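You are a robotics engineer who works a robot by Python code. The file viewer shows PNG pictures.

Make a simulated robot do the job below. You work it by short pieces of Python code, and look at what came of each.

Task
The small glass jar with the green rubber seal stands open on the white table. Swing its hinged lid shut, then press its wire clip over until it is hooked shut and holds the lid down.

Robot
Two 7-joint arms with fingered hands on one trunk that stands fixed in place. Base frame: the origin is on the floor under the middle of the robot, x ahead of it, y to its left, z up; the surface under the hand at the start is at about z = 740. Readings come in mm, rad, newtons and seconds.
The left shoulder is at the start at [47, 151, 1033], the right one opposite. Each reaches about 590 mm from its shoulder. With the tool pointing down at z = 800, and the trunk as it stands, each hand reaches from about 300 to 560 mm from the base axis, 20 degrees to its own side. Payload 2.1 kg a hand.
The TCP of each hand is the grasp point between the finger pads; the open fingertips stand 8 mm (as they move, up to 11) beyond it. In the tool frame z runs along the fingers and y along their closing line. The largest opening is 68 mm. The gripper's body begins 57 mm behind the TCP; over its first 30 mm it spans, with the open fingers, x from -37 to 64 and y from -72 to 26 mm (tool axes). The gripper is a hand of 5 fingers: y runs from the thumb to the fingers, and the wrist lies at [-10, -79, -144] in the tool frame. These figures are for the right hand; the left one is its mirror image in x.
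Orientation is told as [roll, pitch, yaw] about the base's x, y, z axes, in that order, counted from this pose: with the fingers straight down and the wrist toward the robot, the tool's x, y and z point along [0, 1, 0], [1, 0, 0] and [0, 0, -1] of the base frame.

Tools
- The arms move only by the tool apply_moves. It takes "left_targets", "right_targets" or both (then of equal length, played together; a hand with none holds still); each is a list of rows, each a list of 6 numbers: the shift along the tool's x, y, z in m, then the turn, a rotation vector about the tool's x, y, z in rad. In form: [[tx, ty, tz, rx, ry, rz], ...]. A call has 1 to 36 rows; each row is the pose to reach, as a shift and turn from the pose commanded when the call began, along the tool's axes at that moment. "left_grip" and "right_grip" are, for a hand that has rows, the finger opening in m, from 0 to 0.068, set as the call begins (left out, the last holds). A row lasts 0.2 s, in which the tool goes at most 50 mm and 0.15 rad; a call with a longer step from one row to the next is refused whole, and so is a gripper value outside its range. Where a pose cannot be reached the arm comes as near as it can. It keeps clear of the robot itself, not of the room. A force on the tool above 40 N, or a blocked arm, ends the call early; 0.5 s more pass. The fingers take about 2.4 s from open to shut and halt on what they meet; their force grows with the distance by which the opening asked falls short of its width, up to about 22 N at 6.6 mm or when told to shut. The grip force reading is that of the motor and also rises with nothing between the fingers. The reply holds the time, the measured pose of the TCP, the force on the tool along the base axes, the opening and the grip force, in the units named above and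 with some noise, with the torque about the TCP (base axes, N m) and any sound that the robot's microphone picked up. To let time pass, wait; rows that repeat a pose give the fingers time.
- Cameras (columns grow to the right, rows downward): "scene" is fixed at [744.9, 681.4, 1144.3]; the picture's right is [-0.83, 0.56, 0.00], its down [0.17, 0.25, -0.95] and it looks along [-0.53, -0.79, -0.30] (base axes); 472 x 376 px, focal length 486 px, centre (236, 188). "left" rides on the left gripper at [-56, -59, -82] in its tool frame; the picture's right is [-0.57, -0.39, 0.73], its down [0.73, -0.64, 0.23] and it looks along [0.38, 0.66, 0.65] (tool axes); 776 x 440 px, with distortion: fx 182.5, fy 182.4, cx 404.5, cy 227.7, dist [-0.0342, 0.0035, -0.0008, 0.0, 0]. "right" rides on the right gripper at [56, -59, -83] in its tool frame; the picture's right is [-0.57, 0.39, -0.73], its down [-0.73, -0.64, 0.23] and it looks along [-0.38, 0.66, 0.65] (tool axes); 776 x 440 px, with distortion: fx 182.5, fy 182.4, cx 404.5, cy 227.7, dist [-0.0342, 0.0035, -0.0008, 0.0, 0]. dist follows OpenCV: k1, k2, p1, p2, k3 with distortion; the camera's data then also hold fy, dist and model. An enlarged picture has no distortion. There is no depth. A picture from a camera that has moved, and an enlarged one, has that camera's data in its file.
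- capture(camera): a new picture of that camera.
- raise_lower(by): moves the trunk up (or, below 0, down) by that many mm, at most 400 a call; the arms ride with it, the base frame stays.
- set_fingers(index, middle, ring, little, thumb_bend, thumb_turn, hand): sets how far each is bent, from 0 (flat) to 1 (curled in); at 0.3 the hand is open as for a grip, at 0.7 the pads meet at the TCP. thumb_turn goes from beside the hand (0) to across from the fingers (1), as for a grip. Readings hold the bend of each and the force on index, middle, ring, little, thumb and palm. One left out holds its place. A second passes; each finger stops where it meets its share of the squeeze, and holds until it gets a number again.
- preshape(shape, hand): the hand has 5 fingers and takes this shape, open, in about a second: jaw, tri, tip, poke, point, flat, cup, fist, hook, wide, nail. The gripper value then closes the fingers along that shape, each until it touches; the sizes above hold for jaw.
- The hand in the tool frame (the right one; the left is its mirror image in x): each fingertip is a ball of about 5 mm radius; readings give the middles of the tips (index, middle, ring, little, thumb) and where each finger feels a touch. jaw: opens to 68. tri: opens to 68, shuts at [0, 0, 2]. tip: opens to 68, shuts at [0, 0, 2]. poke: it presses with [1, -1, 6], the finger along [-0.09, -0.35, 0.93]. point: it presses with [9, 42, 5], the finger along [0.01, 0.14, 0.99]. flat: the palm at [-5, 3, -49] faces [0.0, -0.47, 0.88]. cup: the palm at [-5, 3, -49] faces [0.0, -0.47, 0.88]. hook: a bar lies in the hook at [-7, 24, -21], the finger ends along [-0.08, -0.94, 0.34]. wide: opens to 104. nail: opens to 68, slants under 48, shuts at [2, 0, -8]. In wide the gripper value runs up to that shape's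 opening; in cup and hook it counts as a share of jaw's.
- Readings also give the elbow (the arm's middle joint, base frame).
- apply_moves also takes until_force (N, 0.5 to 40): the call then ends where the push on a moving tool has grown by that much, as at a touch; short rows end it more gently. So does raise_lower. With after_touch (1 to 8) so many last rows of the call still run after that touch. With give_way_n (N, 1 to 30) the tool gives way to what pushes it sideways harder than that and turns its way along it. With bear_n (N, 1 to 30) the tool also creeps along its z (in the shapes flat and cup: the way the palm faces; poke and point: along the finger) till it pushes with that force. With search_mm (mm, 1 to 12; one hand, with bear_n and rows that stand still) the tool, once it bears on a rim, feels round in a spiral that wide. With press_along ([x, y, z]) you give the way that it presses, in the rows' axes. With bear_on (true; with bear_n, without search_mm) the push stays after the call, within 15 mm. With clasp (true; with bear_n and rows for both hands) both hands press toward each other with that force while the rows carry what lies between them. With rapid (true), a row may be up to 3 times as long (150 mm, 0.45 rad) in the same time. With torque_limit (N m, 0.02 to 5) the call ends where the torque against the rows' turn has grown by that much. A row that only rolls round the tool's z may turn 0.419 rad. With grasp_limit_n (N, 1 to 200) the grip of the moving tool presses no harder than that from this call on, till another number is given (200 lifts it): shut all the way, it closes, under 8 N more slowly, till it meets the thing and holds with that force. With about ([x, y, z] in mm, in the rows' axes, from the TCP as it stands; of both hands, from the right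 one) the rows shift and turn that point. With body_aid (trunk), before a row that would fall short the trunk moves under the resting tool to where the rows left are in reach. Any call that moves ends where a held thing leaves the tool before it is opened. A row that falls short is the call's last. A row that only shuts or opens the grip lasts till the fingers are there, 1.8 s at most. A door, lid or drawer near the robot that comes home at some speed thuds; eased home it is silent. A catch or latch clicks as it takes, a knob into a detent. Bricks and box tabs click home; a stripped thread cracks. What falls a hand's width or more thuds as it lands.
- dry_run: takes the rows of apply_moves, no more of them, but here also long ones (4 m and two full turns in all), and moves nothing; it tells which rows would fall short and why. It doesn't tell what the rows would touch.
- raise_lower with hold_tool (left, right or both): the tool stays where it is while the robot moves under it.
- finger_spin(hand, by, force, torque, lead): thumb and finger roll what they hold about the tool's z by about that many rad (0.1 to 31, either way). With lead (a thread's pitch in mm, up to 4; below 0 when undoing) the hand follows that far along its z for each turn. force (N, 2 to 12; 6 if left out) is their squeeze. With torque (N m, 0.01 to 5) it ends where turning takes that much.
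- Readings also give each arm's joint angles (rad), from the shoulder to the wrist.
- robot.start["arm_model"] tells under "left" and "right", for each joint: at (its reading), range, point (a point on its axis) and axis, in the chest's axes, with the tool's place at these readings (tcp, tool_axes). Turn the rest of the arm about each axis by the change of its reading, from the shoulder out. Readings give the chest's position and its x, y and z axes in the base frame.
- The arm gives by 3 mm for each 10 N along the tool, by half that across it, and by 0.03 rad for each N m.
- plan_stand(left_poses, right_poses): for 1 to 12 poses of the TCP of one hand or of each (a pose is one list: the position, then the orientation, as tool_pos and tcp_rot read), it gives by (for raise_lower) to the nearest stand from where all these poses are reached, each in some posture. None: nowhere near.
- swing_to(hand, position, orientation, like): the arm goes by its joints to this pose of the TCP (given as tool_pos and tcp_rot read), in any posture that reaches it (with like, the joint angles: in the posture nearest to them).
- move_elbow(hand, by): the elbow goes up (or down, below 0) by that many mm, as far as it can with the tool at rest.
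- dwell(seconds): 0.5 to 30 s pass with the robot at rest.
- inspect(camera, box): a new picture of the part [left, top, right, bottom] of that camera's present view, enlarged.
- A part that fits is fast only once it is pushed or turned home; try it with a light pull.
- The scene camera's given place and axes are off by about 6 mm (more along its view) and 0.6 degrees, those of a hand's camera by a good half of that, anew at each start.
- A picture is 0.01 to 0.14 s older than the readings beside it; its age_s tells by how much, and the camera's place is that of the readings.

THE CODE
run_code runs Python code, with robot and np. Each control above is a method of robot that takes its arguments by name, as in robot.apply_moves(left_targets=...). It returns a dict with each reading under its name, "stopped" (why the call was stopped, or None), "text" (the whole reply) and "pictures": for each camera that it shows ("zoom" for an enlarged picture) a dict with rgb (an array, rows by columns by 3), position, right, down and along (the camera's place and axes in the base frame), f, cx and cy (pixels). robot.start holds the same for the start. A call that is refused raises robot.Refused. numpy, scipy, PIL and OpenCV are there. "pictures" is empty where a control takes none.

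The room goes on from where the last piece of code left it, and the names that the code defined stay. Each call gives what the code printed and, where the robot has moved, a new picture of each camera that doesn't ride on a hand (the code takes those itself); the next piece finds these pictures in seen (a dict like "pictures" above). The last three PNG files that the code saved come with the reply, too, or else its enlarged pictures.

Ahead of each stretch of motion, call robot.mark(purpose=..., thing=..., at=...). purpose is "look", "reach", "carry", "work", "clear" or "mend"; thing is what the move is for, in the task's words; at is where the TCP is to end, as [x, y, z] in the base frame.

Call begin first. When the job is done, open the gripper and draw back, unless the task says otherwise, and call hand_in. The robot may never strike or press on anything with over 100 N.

Request:
begin()

```text
The code runs in /workdir/runs/start0.
clock: 0.0
left_tool_pos: [289.5, 291.4, 987.7]
left_tcp_rot: [-0.001, 0.002, -0.001]
left_wrist_force: [0.9, -0.3, -0.6]
left_wrist_torque: [0.0, -0.01, 0.0]
left_gripper_width: 67.5
left_grip_force: 0.0
left_shape: jaw
left_bend: [0.3, 0.3, 0.3, 0.3, 0.3, 0.97]
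left_finger forces: [0.0, 0.0, 0.1, 0.1, 0.0, 0.0]
left_fingertips: [[-3.7, 37.9, 2.7], [6.7, 38.4, 2.9], [18.3, 38.8, -0.3], [28.1, 36.8, -13.0], [0.1, -38.5, 1.3]]
left_joint angles: [-0.012, 1.381, 0.801, 2.178, 1.464, -1.655, 0.466]
left_elbow: [62.2, 368.1, 1010.0]
right_tool_pos: [374.2, 20.3, 1020.6]
right_tcp_rot: [-0.001, 0.003, -0.002]
right_wrist_force: [-0.1, 0.4, -0.3]
right_wrist_torque: [-0.06, -0.01, 0.05]
right_gripper_width: 68.1
right_grip_force: 0.0
right_shape: jaw
right_bend: [0.3, 0.3, 0.3, 0.3, 0.3, 0.97]
right_finger forces: [0.0, 0.1, 0.1, 0.1, 0.0, 0.0]
right_fingertips: [[3.9, 38.2, 2.1], [-6.4, 38.8, 3.7], [-17.0, 39.2, -0.2], [-27.8, 36.4, -12.0], [-0.1, -39.1, 1.2]]
right_joint angles: [1.883, 0.211, -1.185, 1.662, -2.011, 1.864, -1.845]
right_elbow: [262.4, -173.9, 1079.7]
trunk travel left (down, up): [-274.0, 630.0]
chest position: [30.9, 1.0, 1034.4]
chest axes: [[0.9921, -0.0006, -0.1258], [0.0004, 1.0, -0.0019], [0.1258, 0.0018, 0.9921]]
at 0 s; pictures: scene
```

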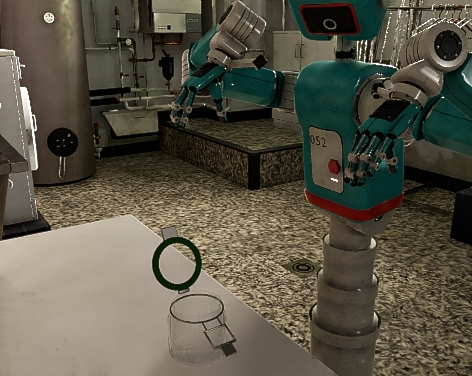

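```python
from PIL import Image
import os
print(os.getcwd())
def save(p,name,scale=1):
    im=Image.fromarray(p['rgb'].astype(np.uint8))
    if scale!=1: im=im.resize((int(im.width*scale),int(im.height*scale)),Image.LANCZOS)
    im.save(name)
r=robot.inspect(camera='scene',box=[130,215,270,375])
print(r['text'])
z0=r['pictures']['zoom']
print({k:(v if k!='rgb' else v.shape) for k,v in z0.items()})
save(z0,'z0.png')
l=robot.capture(camera='left');rr=robot.capture(camera='right')
L0=l['pictures']['left'];R0=rr['pictures']['right']
for p in (L0,R0): print({k:(v if k!='rgb' else v.shape) for k,v in p.items()})
save(L0,'l0.png',1.5);save(R0,'r0.png',1.5)
print(robot.start.keys())
print(robot.start['arm_model'])
```

```text
/workdir/runs/start0
2.35 times; it has an f, cx and cy of its own
{'position': array([ 744.9,  681.4, 1144.3]), 'right': array([-0.8307,  0.5567,  0.    ]), 'down': array([ 0.1687,  0.2517, -0.953 ]), 'along': array([-0.5305, -0.7916, -0.303 ]), 'f': 1140.8, 'cx': 320.6, 'cy': -63.5, 'age_s': 0.044, 'rgb': (376, 472, 3)}
{'position': array([ 230.2,  236.3, 1071. ]), 'right': array([-0.3876, -0.5673, -0.7266]), 'down': array([-0.6392,  0.7333, -0.2315]), 'along': array([ 0.6641,  0.3748, -0.6469]), 'f': 182.5, 'cx': 404.5, 'cy': 227.7, 'fy': 182.4, 'dist': array([-0.0342,  0.0035, -0.0008,  0.    ,  0.    ]), 'model': 'radial', 'age_s': 0.042, 'rgb': (440, 776, 3)}
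{'position': array([ 315.3,   75.9, 1104.3]), 'right': array([ 0.3862, -0.5667,  0.7278]), 'down': array([-0.6416, -0.7319, -0.2295]), 'along': array([ 0.6628, -0.3784, -0.6463]), 'f': 182.5, 'cx': 404.5, 'cy': 227.7, 'fy': 182.4, 'dist': array([-0.0342,  0.0035, -0.0008,  0.    ,  0.    ]), 'model': 'radial', 'age_s': 0.028, 'rgb': (440, 776, 3)}
dict_keys(['stopped', 'text', 'clock', 'left_tool_pos', 'left_tcp_rot', 'left_wrist_force', 'left_wrist_torque', 'left_gripper_width', 'left_grip_force', 'left_shape', 'left_bend', 'left_finger forces', 'left_fingertips', 'left_joint angles', 'left_elbow', 'right_tool_pos', 'right_tcp_rot', 'right_wrist_force', 'right_wrist_torque', 'right_gripper_width', 'right_grip_force', 'right_shape', 'right_bend', 'right_finger forces', 'right_fingertips', 'right_joint angles', 'right_elbow', 'trunk travel left (down, up)', 'chest position', 'chest axes', 'pictures', 'arm_model'])
{'left': {'at': [-0.01274, 1.38073, 0.80023, 2.17887, 1.46398, -1.6537, 0.4667], 'range': [[-1.15192, 2.96706], [-0.40143, 2.56563], [-2.56563, 2.56563], [0.03491, 2.51327], [-2.86234, 2.86234], [-2.00713, 2.00713], [-3.00197, 3.00197]], 'point': [[15.7, 89.7, 0.0], [15.7, 148.9, 0.1], [15.6, 213.3, -12.1], [33.1, 366.9, -23.0], [80.5, 360.2, 27.1], [159.7, 298.4, 120.4], [198.2, 298.5, 81.1]], 'axis': [[0.0002, -1.0, -0.0019], [1.0, 0.0003, -0.0086], [0.0019, -0.9823, 0.1872], [0.7116, -0.1302, -0.6904], [-0.5777, 0.4508, -0.6805], [-0.3216, -0.8919, -0.3178], [-0.6998, -0.0022, 0.7144]], 'slides': [False, False, False, False, False, False, False], 'tcp': [256.8, 288.9, -12.1], 'tool_axes': [[0.0002, 1.0, 0.0033], [0.9917, -0.0006, 0.129], [0.129, 0.0033, -0.9916]]}, 'right': {'at': [1.88373, 0.21206, -1.18508, 1.6612, -2.00992, 1.86419, -1.84534], 'range': [[-1.15192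, 2.96706], [-0.40143, 2.56563], [-2.56563, 2.56563], [0.03491, 2.51327], [-2.86234, 2.86234], [-2.00713, 2.00713], [-3.00197, 3.00197]], 'point': [[15.8, -93.6, -0.3], [15.8, -152.8, -0.4], [76.6, -166.6, 19.5], [220.4, -175.9, 76.7], [243.0, -119.8, 110.5], [240.7, 6.4, 164.1], [279.2, 6.5, 124.8]], 'axis': [[0.0002, -1.0, -0.0019], [0.3117, 0.0018, -0.9502], [0.929, -0.2108, 0.3043], [-0.3639, -0.3695, 0.855], [-0.0162, 0.9203, 0.3908], [-0.6882, 0.2732, -0.6722], [0.6991, 0.0017, -0.715]], 'slides': [False, False, False, False, False, False, False], 'tcp': [337.7, 16.6, 31.6], 'tool_axes': [[0.0004, 1.0, 0.0029], [0.9918, -0.0008, 0.128], [0.128, 0.0028, -0.9918]]}}
at 0 s; pictures: z0.png, l0.png, r0.png
```

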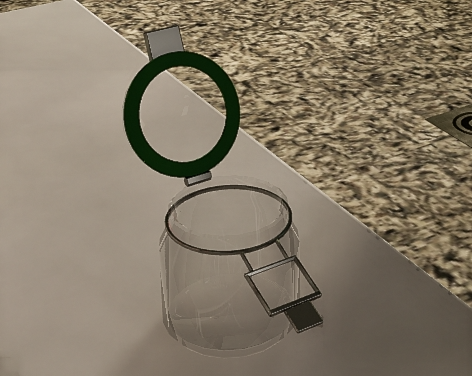

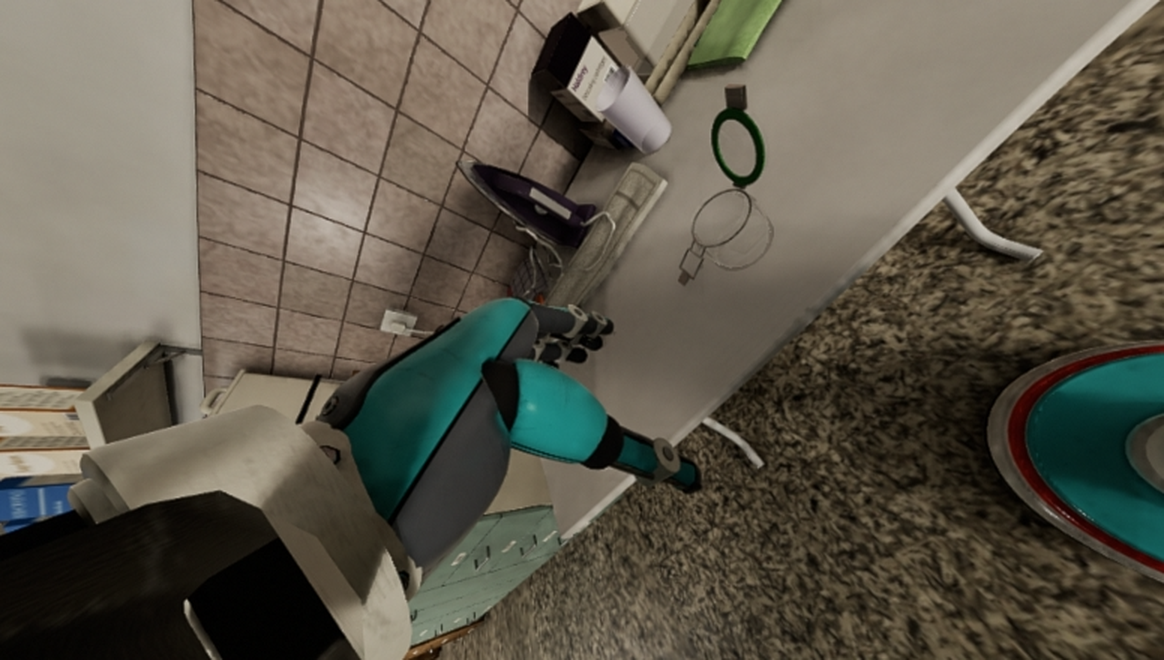

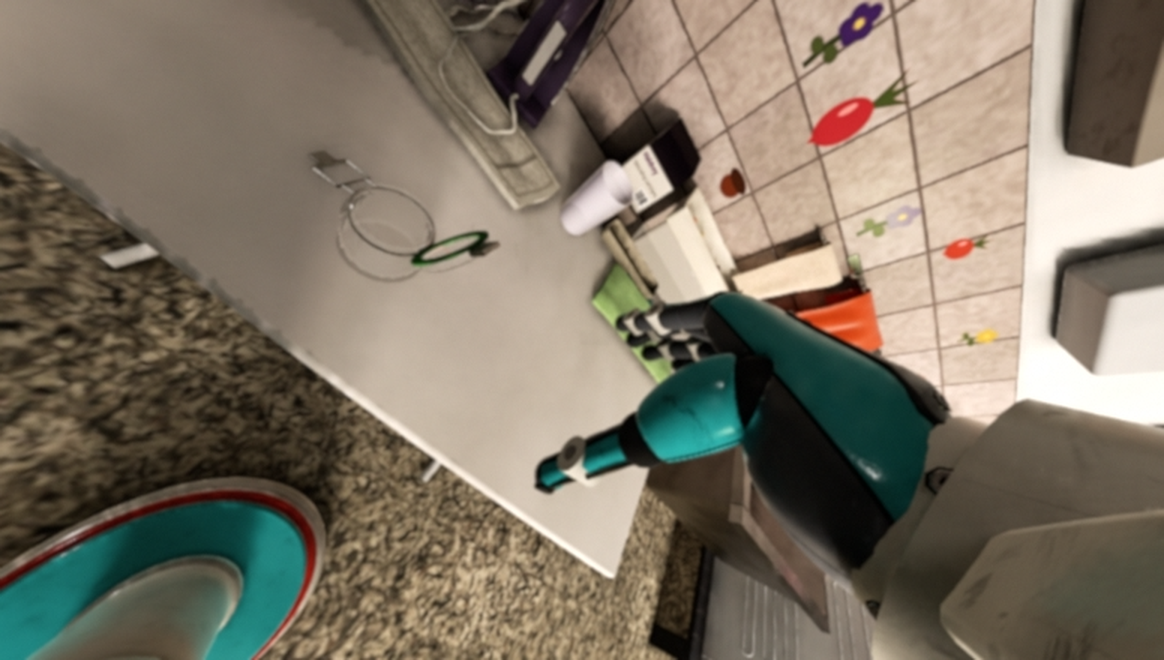

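```python
def zoom(cam,box,name,scale=2):
    r=robot.inspect(camera=cam,box=box); p=r['pictures']['zoom']; save(p,name,scale)
    print(name,r['text'],{k:(np.round(v,3) if k!='rgb' and not isinstance(v,str) else None) for k,v in p.items()},p['rgb'].shape)
    return p
zs=zoom('scene',[160,285,255,365],'zs.png',2.5)
zl=zoom('left',[430,45,550,200],'zl.png',2)
zr=zoom('right',[190,85,350,200],'zr.png',2)
```

```text
zs.png 4.70 times; it has an f, cx and cy of its own {'position': array([ 744.9,  681.4, 1144.3]), 'right': array([-0.831,  0.557,  0.   ]), 'down': array([ 0.169,  0.252, -0.953]), 'along': array([-0.53 , -0.792, -0.303]), 'f': np.float64(2281.6), 'cx': np.float64(370.0), 'cy': np.float64(-455.9), 'age_s': np.float64(0.044), 'rgb': None} (376, 472, 3)
zl.png 2.70 times; it has an f, cx and cy of its own {'position': array([ 230.2,  236.3, 1071. ]), 'right': array([-0.388, -0.567, -0.727]), 'down': array([-0.639,  0.733, -0.232]), 'along': array([ 0.664,  0.375, -0.647]), 'f': np.float64(492.1), 'cx': np.float64(147.3), 'cy': np.float64(517.3), 'age_s': np.float64(0.042), 'rgb': None} (443, 776, 3)
zr.png 3.59 times; it has an f, cx and cy of its own {'position': array([ 315.3,   75.9, 1104.3]), 'right': array([ 0.386, -0.567,  0.728]), 'down': array([-0.642, -0.732, -0.23 ]), 'along': array([ 0.663, -0.378, -0.646]), 'f': np.float64(654.6), 'cx': np.float64(894.3), 'cy': np.float64(542.1), 'age_s': np.float64(0.028), 'rgb': None} (443, 776, 3)
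at 0 s; pictures: zs.png, zl.png, zr.png
```

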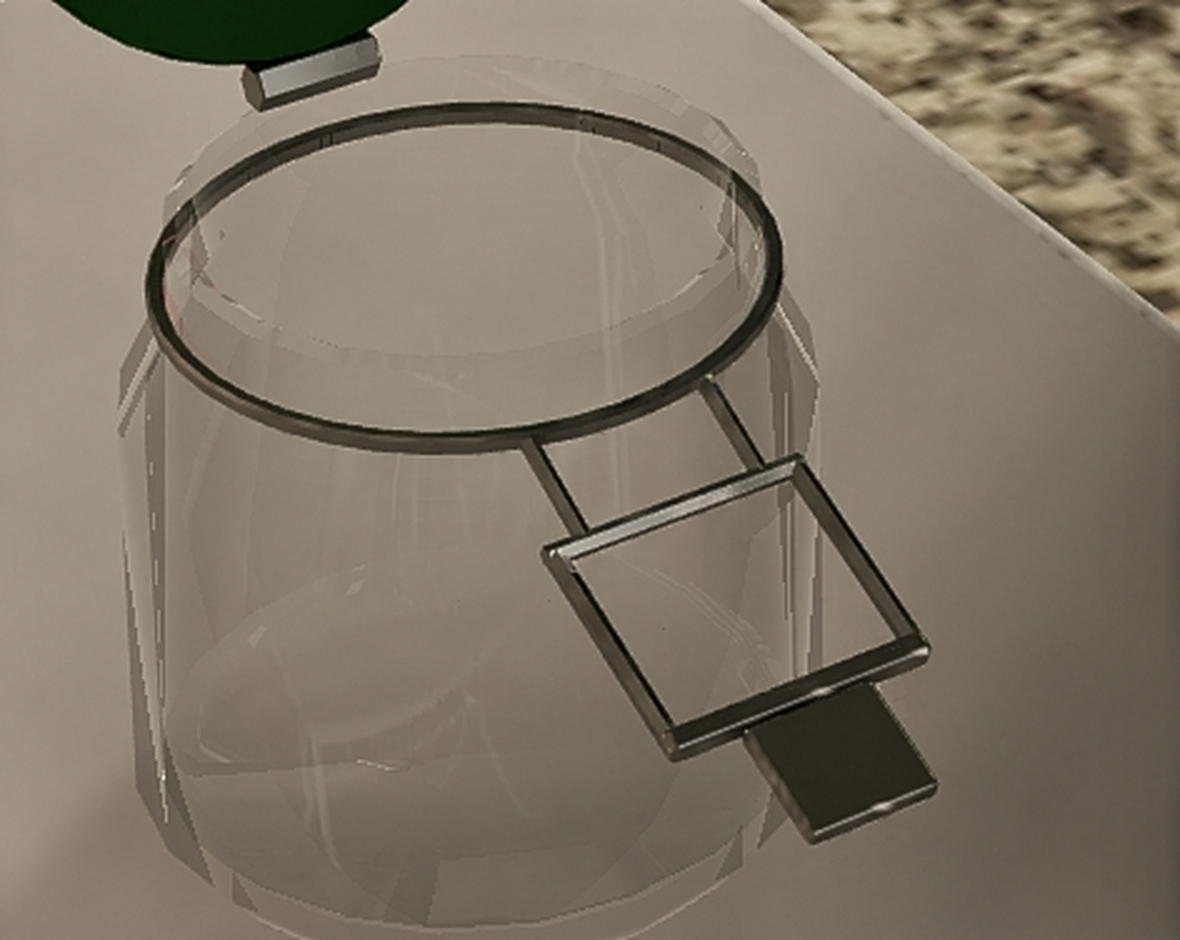

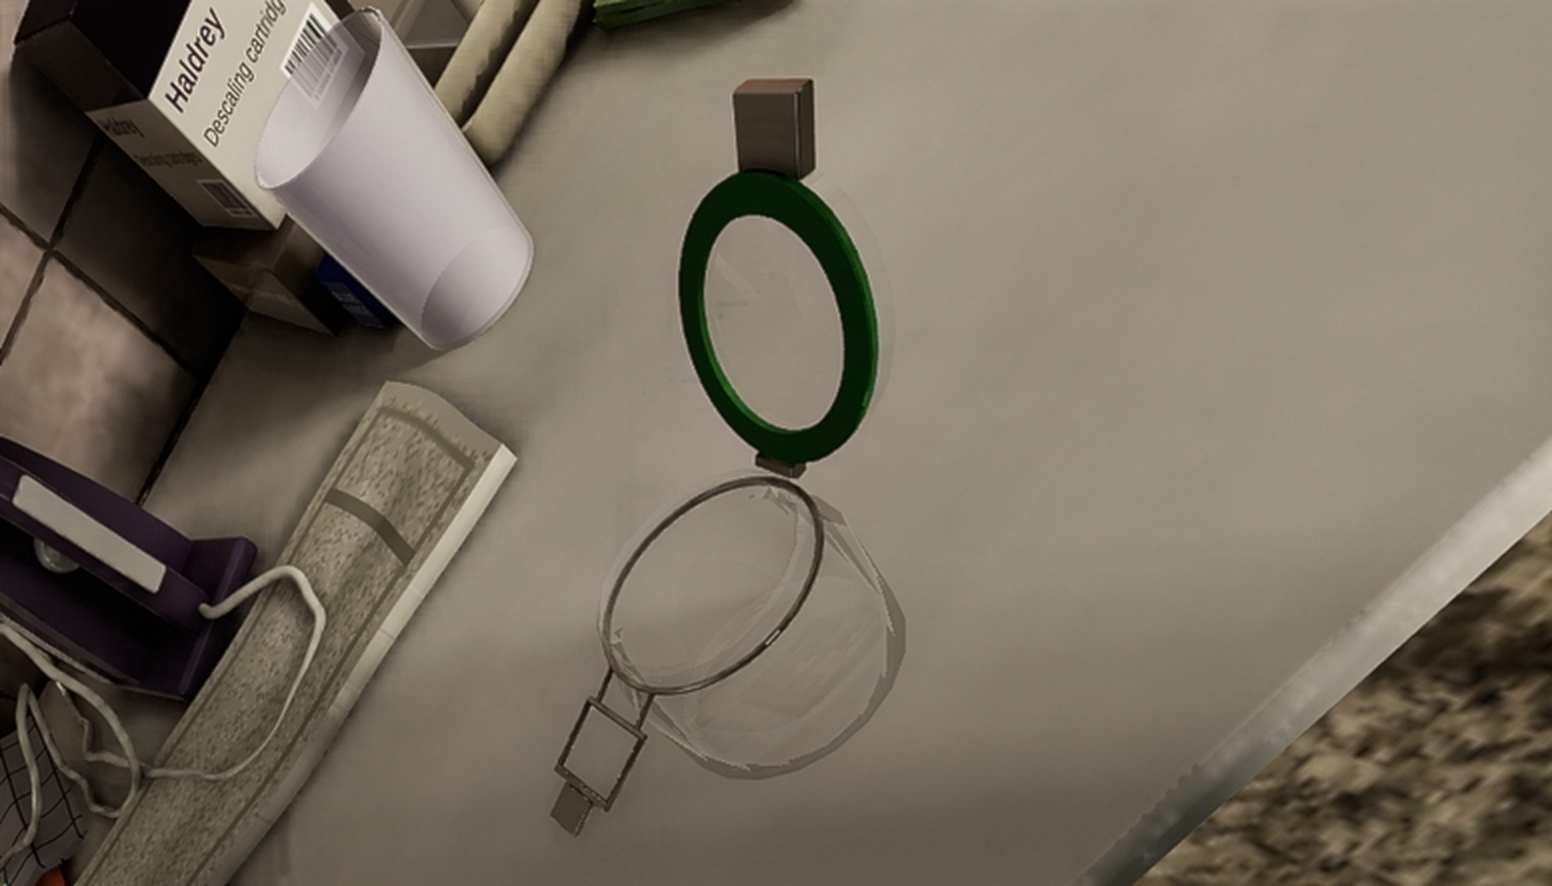

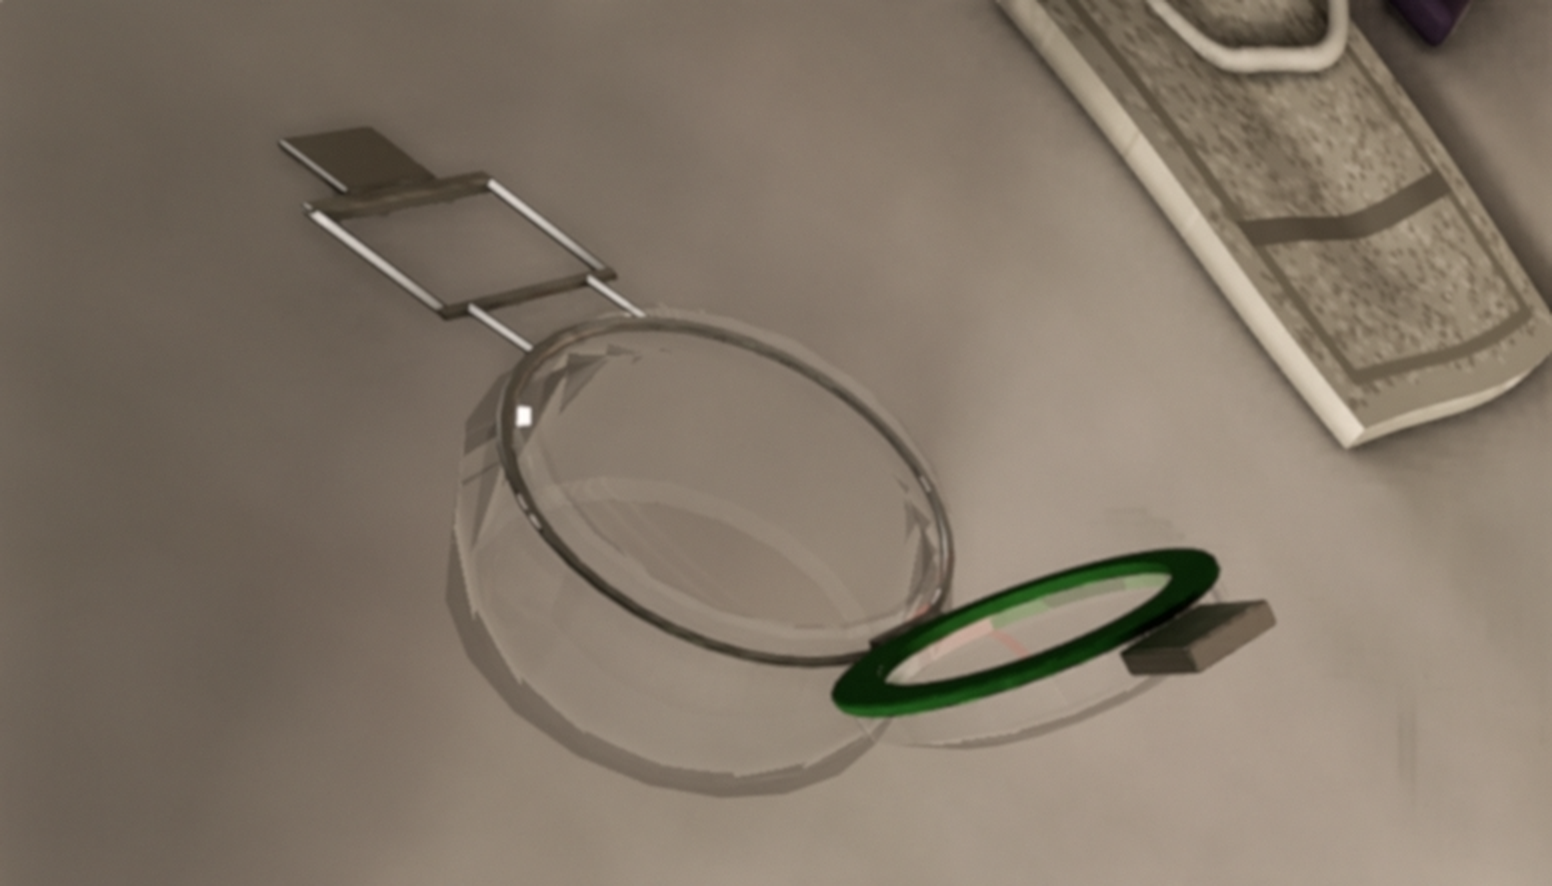

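```python
def ray(p,u,v,s=1):
    u=(u+0.5)/s-0.5 if s!=1 else u; v=(v+0.5)/s-0.5 if s!=1 else v
    d=np.array(p['along'])+np.array(p['right'])*(u-p['cx'])/p['f']+np.array(p['down'])*(v-p['cy'])/p['f']
    return np.array(p['position'],float),d/np.linalg.norm(d)
def tri(rays):
    A=np.zeros((3,3));b=np.zeros(3)
    for o,d in rays:
        M=np.eye(3)-np.outer(d,d);A+=M;b+=M@o
    X=np.linalg.solve(A,b)
    return X,[round(float(np.linalg.norm(np.cross(X-o,d))),1) for o,d in rays]
def proj(p,X,s=1):
    d=np.array(X,float)-np.array(p['position']); z=d@p['along']
    x=d@p['right']/z;y=d@p['down']/z
    if 'dist' in p:
        k1,k2,p1,p2,k3=p['dist'];r2=x*x+y*y;f=1+k1*r2+k2*r2*r2
        x,y=x*f+2*p1*x*y+p2*(r2+2*x*x),y*f+p1*(r2+2*y*y)+2*p2*x*y
    return np.stack([(p['cx']+p['f']*x+0.5)*s-0.5,(p['cy']+p['f']*y+0.5)*s-0.5],-1)
pts={'A1':((547,551),(612,274),(591,700)),'A2':((800,459),(445,313),(644,737)),
'B1':((672,750),(487,180),(557,768)),'B2':((925,648),(308,210),(608,807)),
'T1':((812,836),(370,128),(552,818)),'T2':((935,788),(280,143),(577,836)),
'H1':((252,88),None,(757,458)),'H2':((374,53),(872,648),(802,470)),
'S1':((528,438),(650,322),(612,668)),'S2':((703,377),(538,355),(654,691))}
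P={}
for k,(a,b,c) in pts.items():
    rs=[ray(zs,*a,2.5)]+([ray(zr,*b,2)] if b else [])+[ray(zl,*c,2)]
    X,e=tri(rs);P[k]=X
    print(k,X.round(1),e, tri(rs[1:])[0].round(1) if b else '')
zs2=zoom('scene',[135,218,220,300],'zs2.png',2.5)
zl2=zoom('left',[465,50,520,130],'zl2.png',2)
zr2=zoom('right',[265,140,345,190],'zr2.png',2)
```

```text
A1 [495.8 226.9 798.9] [7.6, 6.4, 6.4] [493.8 222.8 806.1]
A2 [465.2 227.2 798.9] [8.0, 6.0, 6.7] [463.3 222.7 807. ]
B1 [496.2 252.  789.7] [7.7, 5.8, 6.7] [493.1 246.9 798.5]
B2 [465.6 252.  789.7] [7.8, 5.9, 7.3] [462.3 246.4 799.7]
T1 [488.4 266.6 784.5] [7.1, 6.2, 6.7] [485.8 261.6 792.4]
T2 [473.5 266.3 784.1] [7.4, 6.2, 7.2] [470.3 260.6 793.6]
H1 [484.5 143.9 811.1] [6.4, 6.4] 
H2 [471.5 145.  812.8] [8.6, 6.6, 6.7] [469.6 142.2 821.2]
S1 [491.3 215.  804.6] [7.9, 6.2, 6.0] [490.1 211.3 811.1]
S2 [469.6 214.6 804.2] [8.2, 6.0, 6.6] [467.8 210.3 812.2]
zs2.png 4.58 times; it has an f, cx and cy of its own {'position': array([ 744.9,  681.4, 1144.3]), 'right': array([-0.831,  0.557,  0.   ]), 'down': array([ 0.169,  0.252, -0.953]), 'along': array([-0.53 , -0.792, -0.303]), 'f': np.float64(2226.0), 'cx': np.float64(504.2), 'cy': np.float64(-137.6), 'age_s': np.float64(0.044), 'rgb': None} (376, 472, 3)
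zl2.png 5.13 times; it has an f, cx and cy of its own {'position': array([ 230.2,  236.3, 1071. ]), 'right': array([-0.388, -0.567, -0.727]), 'down': array([-0.639,  0.733, -0.232]), 'along': array([ 0.664,  0.375, -0.647]), 'f': np.float64(937.1), 'cx': np.float64(-78.6), 'cy': np.float64(950.7), 'age_s': np.float64(0.042), 'rgb': None} (443, 776, 3)
zr2.png 8.50 times; it has an f, cx and cy of its own {'position': array([ 315.3,   75.9, 1104.3]), 'right': array([ 0.386, -0.567,  0.728]), 'down': array([-0.642, -0.732, -0.23 ]), 'along': array([ 0.663, -0.378, -0.646]), 'f': np.float64(1550.4), 'cx': np.float64(1250.0), 'cy': np.float64(763.8), 'age_s': np.float64(0.028), 'rgb': None} (443, 776, 3)
at 0 s; pictures: zs2.png, zl2.png, zr2.png
```

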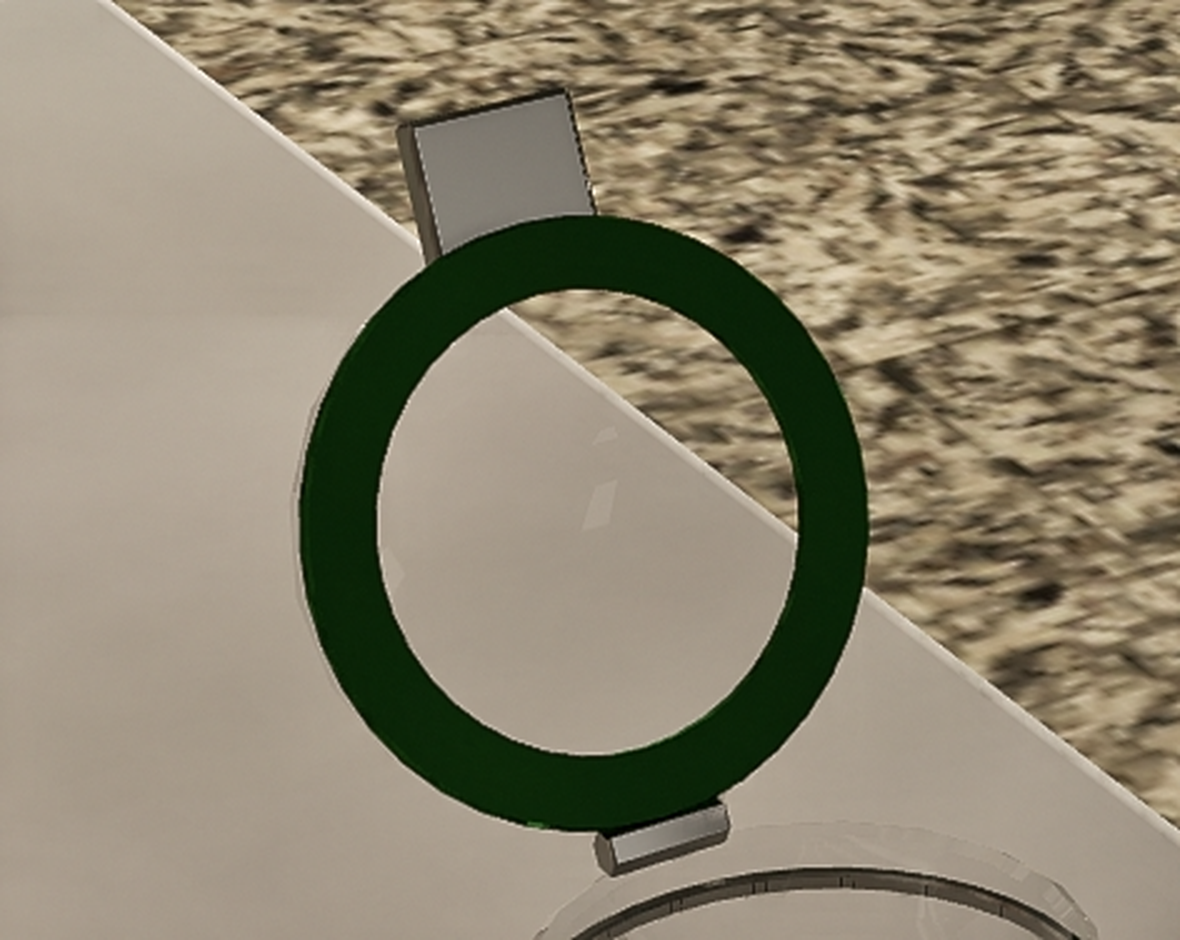

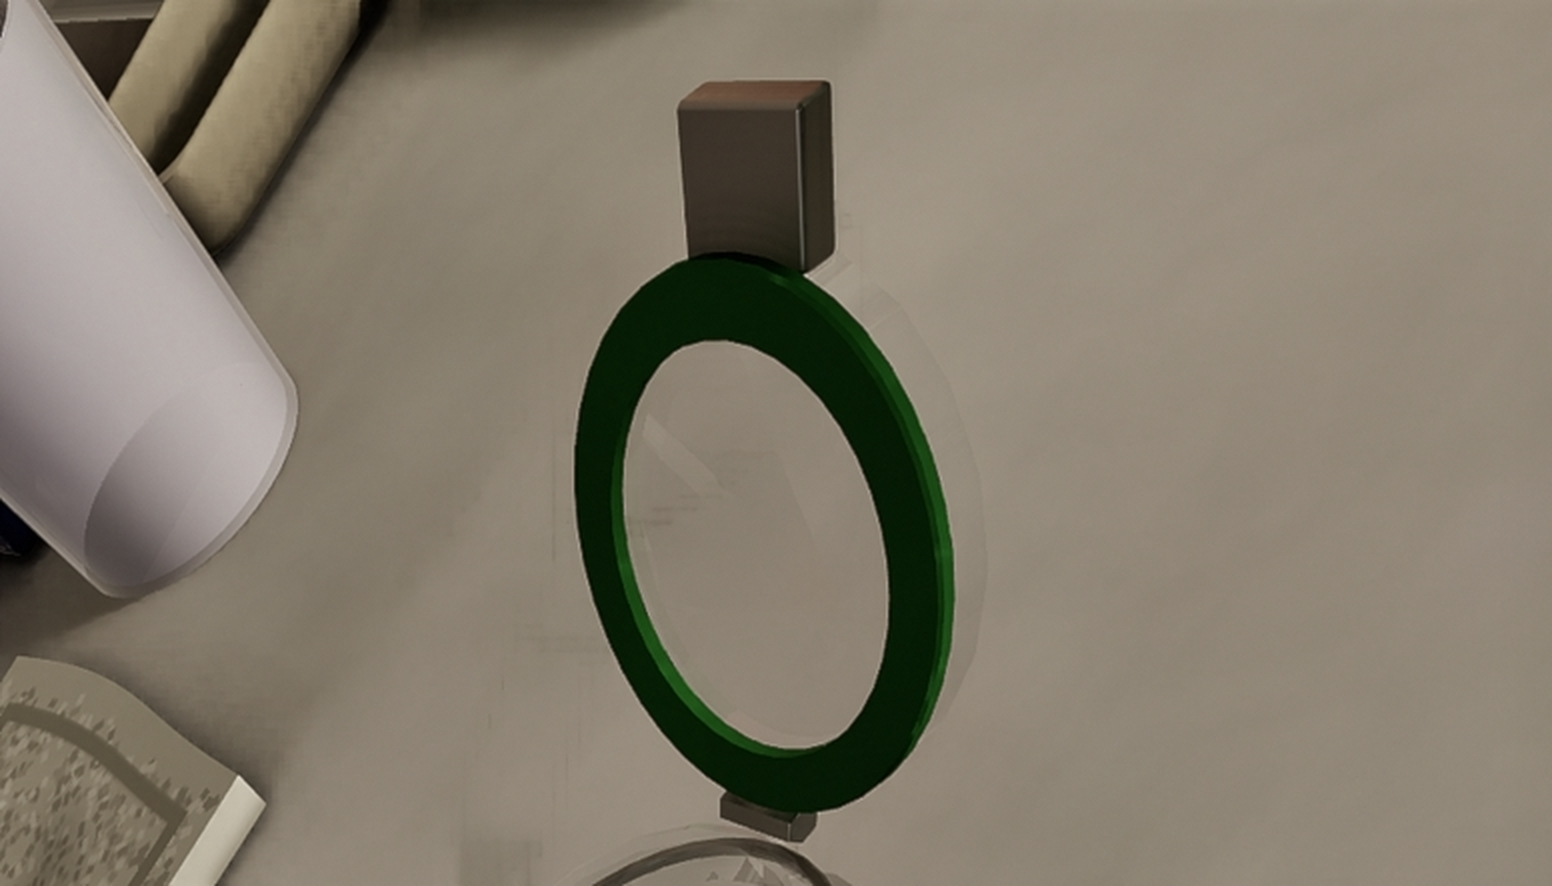

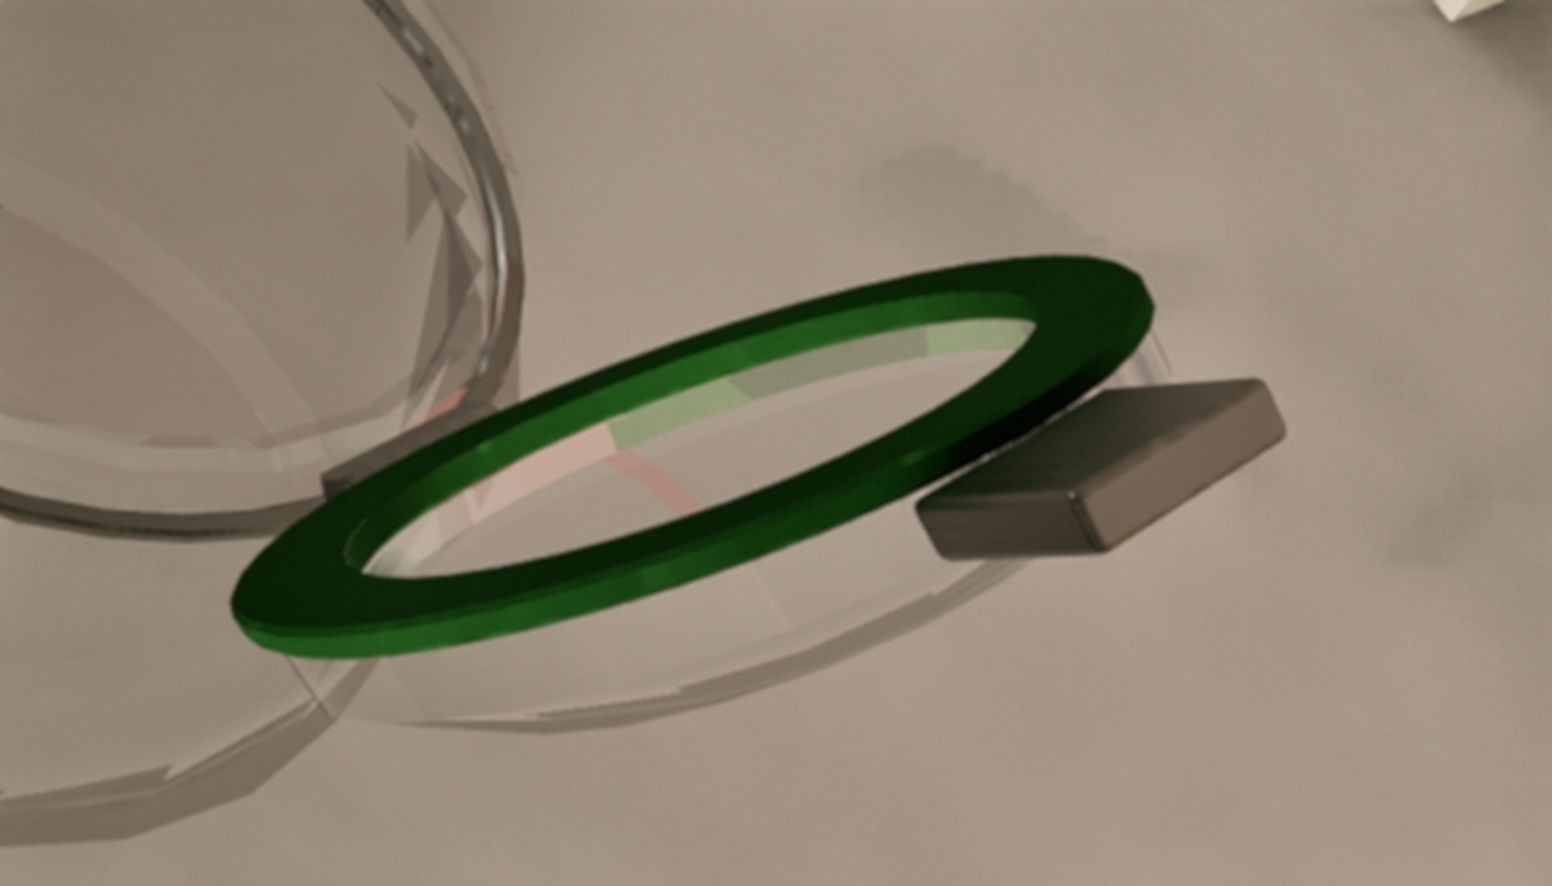

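```python
from scipy.spatial.transform import Rotation as Rot
from PIL import ImageDraw
R0m=np.array([[0,1,0],[1,0,0],[0,0,-1]],float).T
def Rof(rpy): return Rot.from_euler('xyz',rpy).as_matrix()@R0m
def rpyof(R): return Rot.from_matrix(R@R0m.T).as_euler('xyz')
st=robot.start
def tips(r,h): return np.array(r[h+'_tool_pos'])+np.array(r[h+'_fingertips'])@Rof(r[h+'_tcp_rot']).T
sc=st['pictures']['scene']
for h in ('left','right'): print(h,tips(st,h).round(1),proj(sc,tips(st,h)).round(1))
def mark(p,name,Xs,s=2,rad=3,col='red'):
    im=Image.fromarray(p['rgb'].astype(np.uint8)); im=im.resize((int(im.width*s),int(im.height*s)),Image.LANCZOS)
    d=ImageDraw.Draw(im)
    for u,v in np.atleast_2d(proj(p,np.array(Xs),s)): d.ellipse([u-rad,v-rad,u+rad,v+rad],outline=col)
    im.save(name)
zfl=zoom('scene',[335,130,415,195],'zfl.png'); mark(zfl,'zfl.png',tips(st,'left'),2.5)
zfr=zoom('scene',[160,75,240,140],'zfr.png'); mark(zfr,'zfr.png',tips(st,'right'),2.5)
```

```text
left [[ 327.4  287.7  984.9]
 [ 327.9  298.1  984.7]
 [ 328.3  309.7  987.9]
 [ 326.4  319.5 1000.6]
 [ 251.   291.5  986.5]] [[342.6 173.3]
 [348.7 175.5]
 [356.  175.2]
 [364.6 166.2]
 [387.7 163.6]]
right [[ 412.4   24.1 1018.4]
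 [ 413.    13.8 1016.8]
 [ 413.4    3.2 1020.7]
 [ 410.6   -7.6 1032.5]
 [ 335.1   20.3 1019.5]] [[176.7 120.9]
 [173.3 121. ]
 [169.9 117.6]
 [168.1 108.9]
 [218.8 115.3]]
zfl.png 5.78 times; it has an f, cx and cy of its own {'position': array([ 744.9,  681.4, 1144.3]), 'right': array([-0.831,  0.557,  0.   ]), 'down': array([ 0.169,  0.252, -0.953]), 'along': array([-0.53 , -0.792, -0.303]), 'f': np.float64(2808.2), 'cx': np.float64(-568.1), 'cy': np.float64(335.5), 'age_s': np.float64(0.044), 'rgb': None} (376, 472, 3)
zfr.png 5.78 times; it has an f, cx and cy of its own {'position': array([ 744.9,  681.4, 1144.3]), 'right': array([-0.831,  0.557,  0.   ]), 'down': array([ 0.169,  0.252, -0.953]), 'along': array([-0.53 , -0.792, -0.303]), 'f': np.float64(2808.2), 'cx': np.float64(444.2), 'cy': np.float64(653.7), 'age_s': np.float64(0.044), 'rgb': None} (376, 472, 3)
at 0 s; pictures: zfl.png, zfr.png
```

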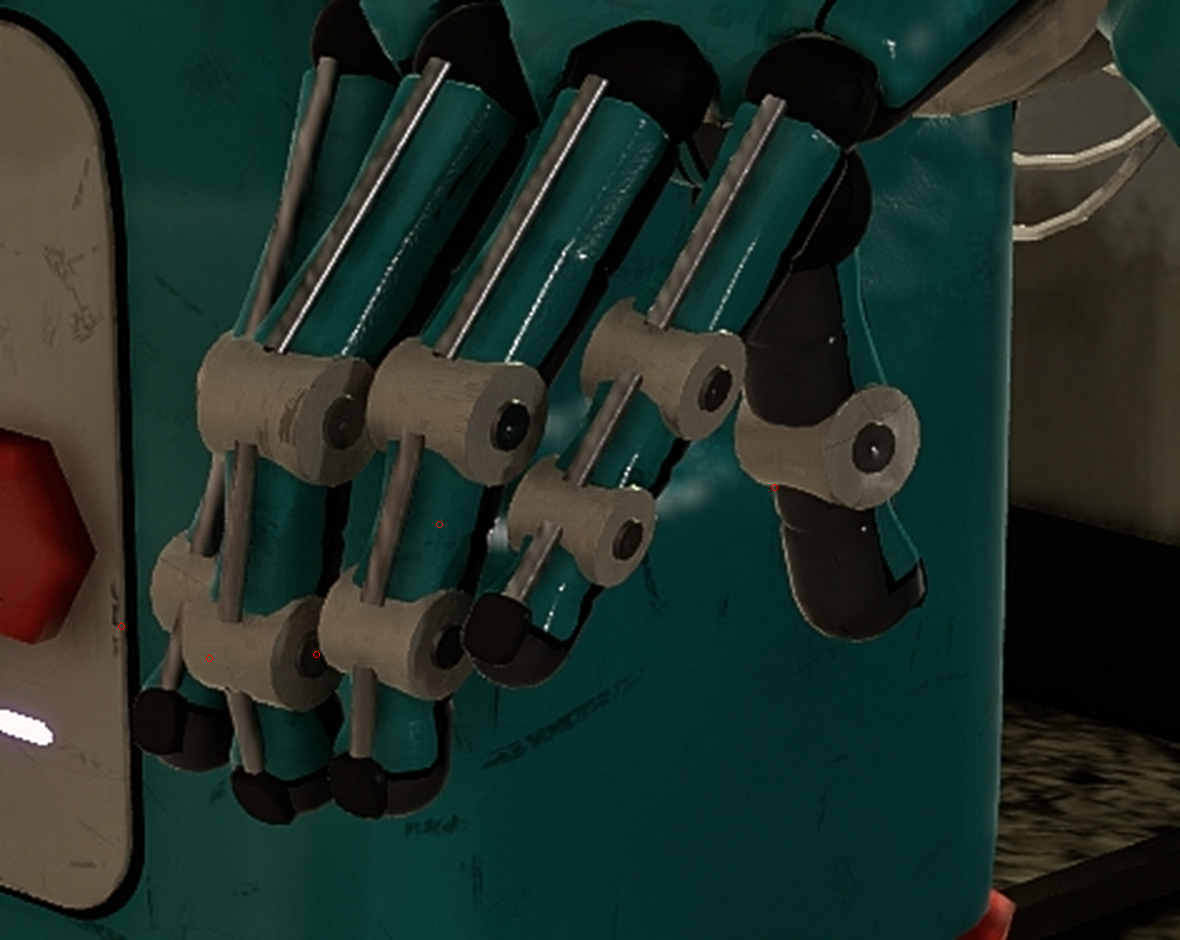

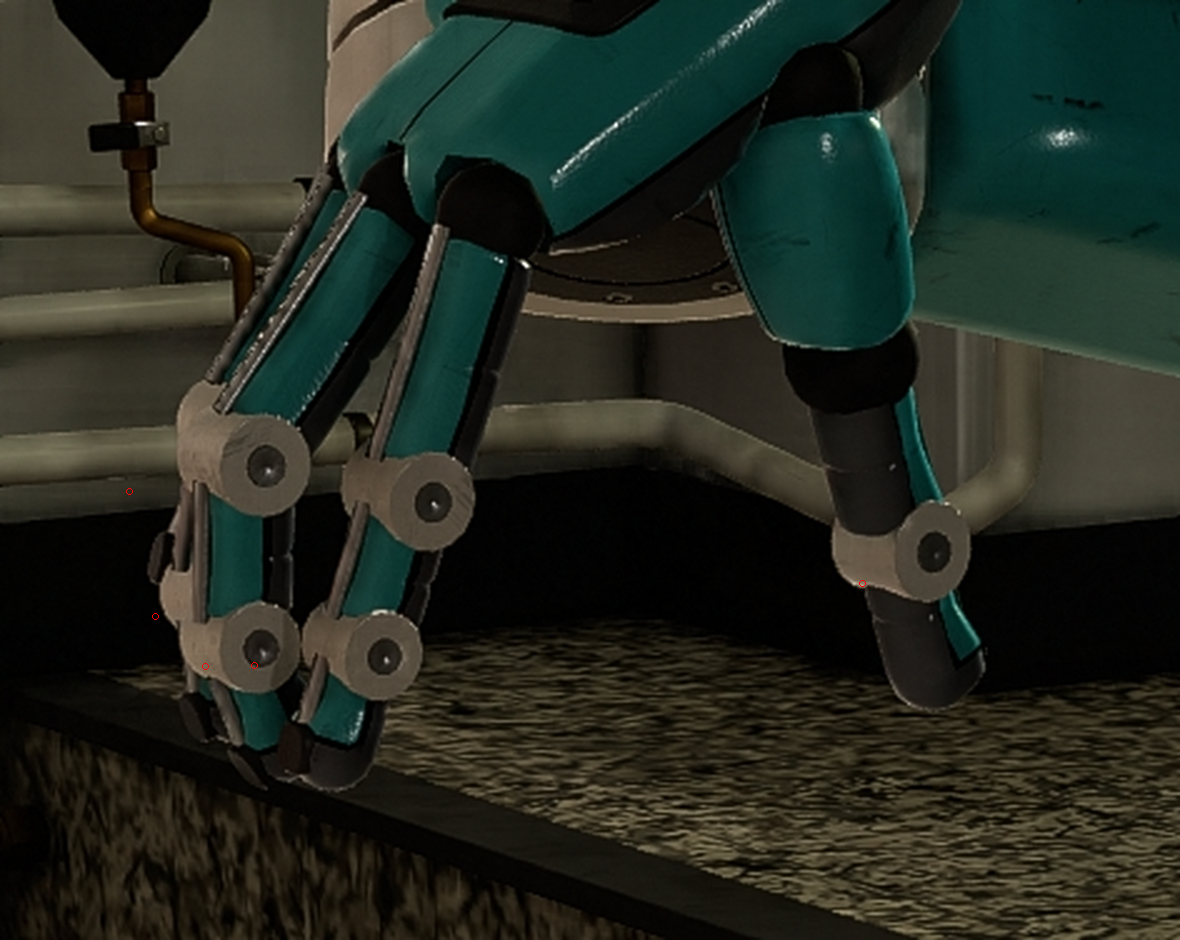

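```python
print(proj(L0,tips(st,'left')),proj(R0,tips(st,'right')))
zhl=zoom('left',[340,190,490,340],'zhl.png'); mark(zhl,'zhl.png',tips(st,'left'),2)
zhr=zoom('right',[330,190,490,340],'zhr.png'); mark(zhr,'zhr.png',tips(st,'right'),2)
zl3=zoom('left',[440,115,525,195],'zl3.png',2)
```

```text
[[398.91629064 221.76342844]
 [391.54808486 231.26596766]
 [380.49949646 240.54324581]
 [361.37529387 248.18893019]
 [449.01260336 322.22408686]] [[410.14168702 221.56960492]
 [416.11184884 231.29349578]
 [427.16926522 239.47028693]
 [445.59215525 248.88302685]
 [358.83737447 323.81859995]]
zhl.png 2.89 times; it has an f, cx and cy of its own {'position': array([ 230.2,  236.3, 1071. ]), 'right': array([-0.388, -0.567, -0.727]), 'down': array([-0.639,  0.733, -0.232]), 'along': array([ 0.664,  0.375, -0.647]), 'f': np.float64(528.2), 'cx': np.float64(356.6), 'cy': np.float64(110.0), 'age_s': np.float64(0.042), 'rgb': None} (443, 776, 3)
zhr.png 2.89 times; it has an f, cx and cy of its own {'position': array([ 315.3,   75.9, 1104.3]), 'right': array([ 0.386, -0.567,  0.728]), 'down': array([-0.642, -0.732, -0.23 ]), 'along': array([ 0.663, -0.378, -0.646]), 'f': np.float64(528.2), 'cx': np.float64(371.4), 'cy': np.float64(110.0), 'age_s': np.float64(0.028), 'rgb': None} (443, 776, 3)
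zl3.png 5.35 times; it has an f, cx and cy of its own {'position': array([ 230.2,  236.3, 1071. ]), 'right': array([-0.388, -0.567, -0.727]), 'down': array([-0.639,  0.733, -0.232]), 'along': array([ 0.664,  0.375, -0.647]), 'f': np.float64(975.5), 'cx': np.float64(-37.8), 'cy': np.float64(617.7), 'age_s': np.float64(0.042), 'rgb': None} (443, 776, 3)
at 0 s; pictures: zhl.png, zhr.png, zl3.png
```

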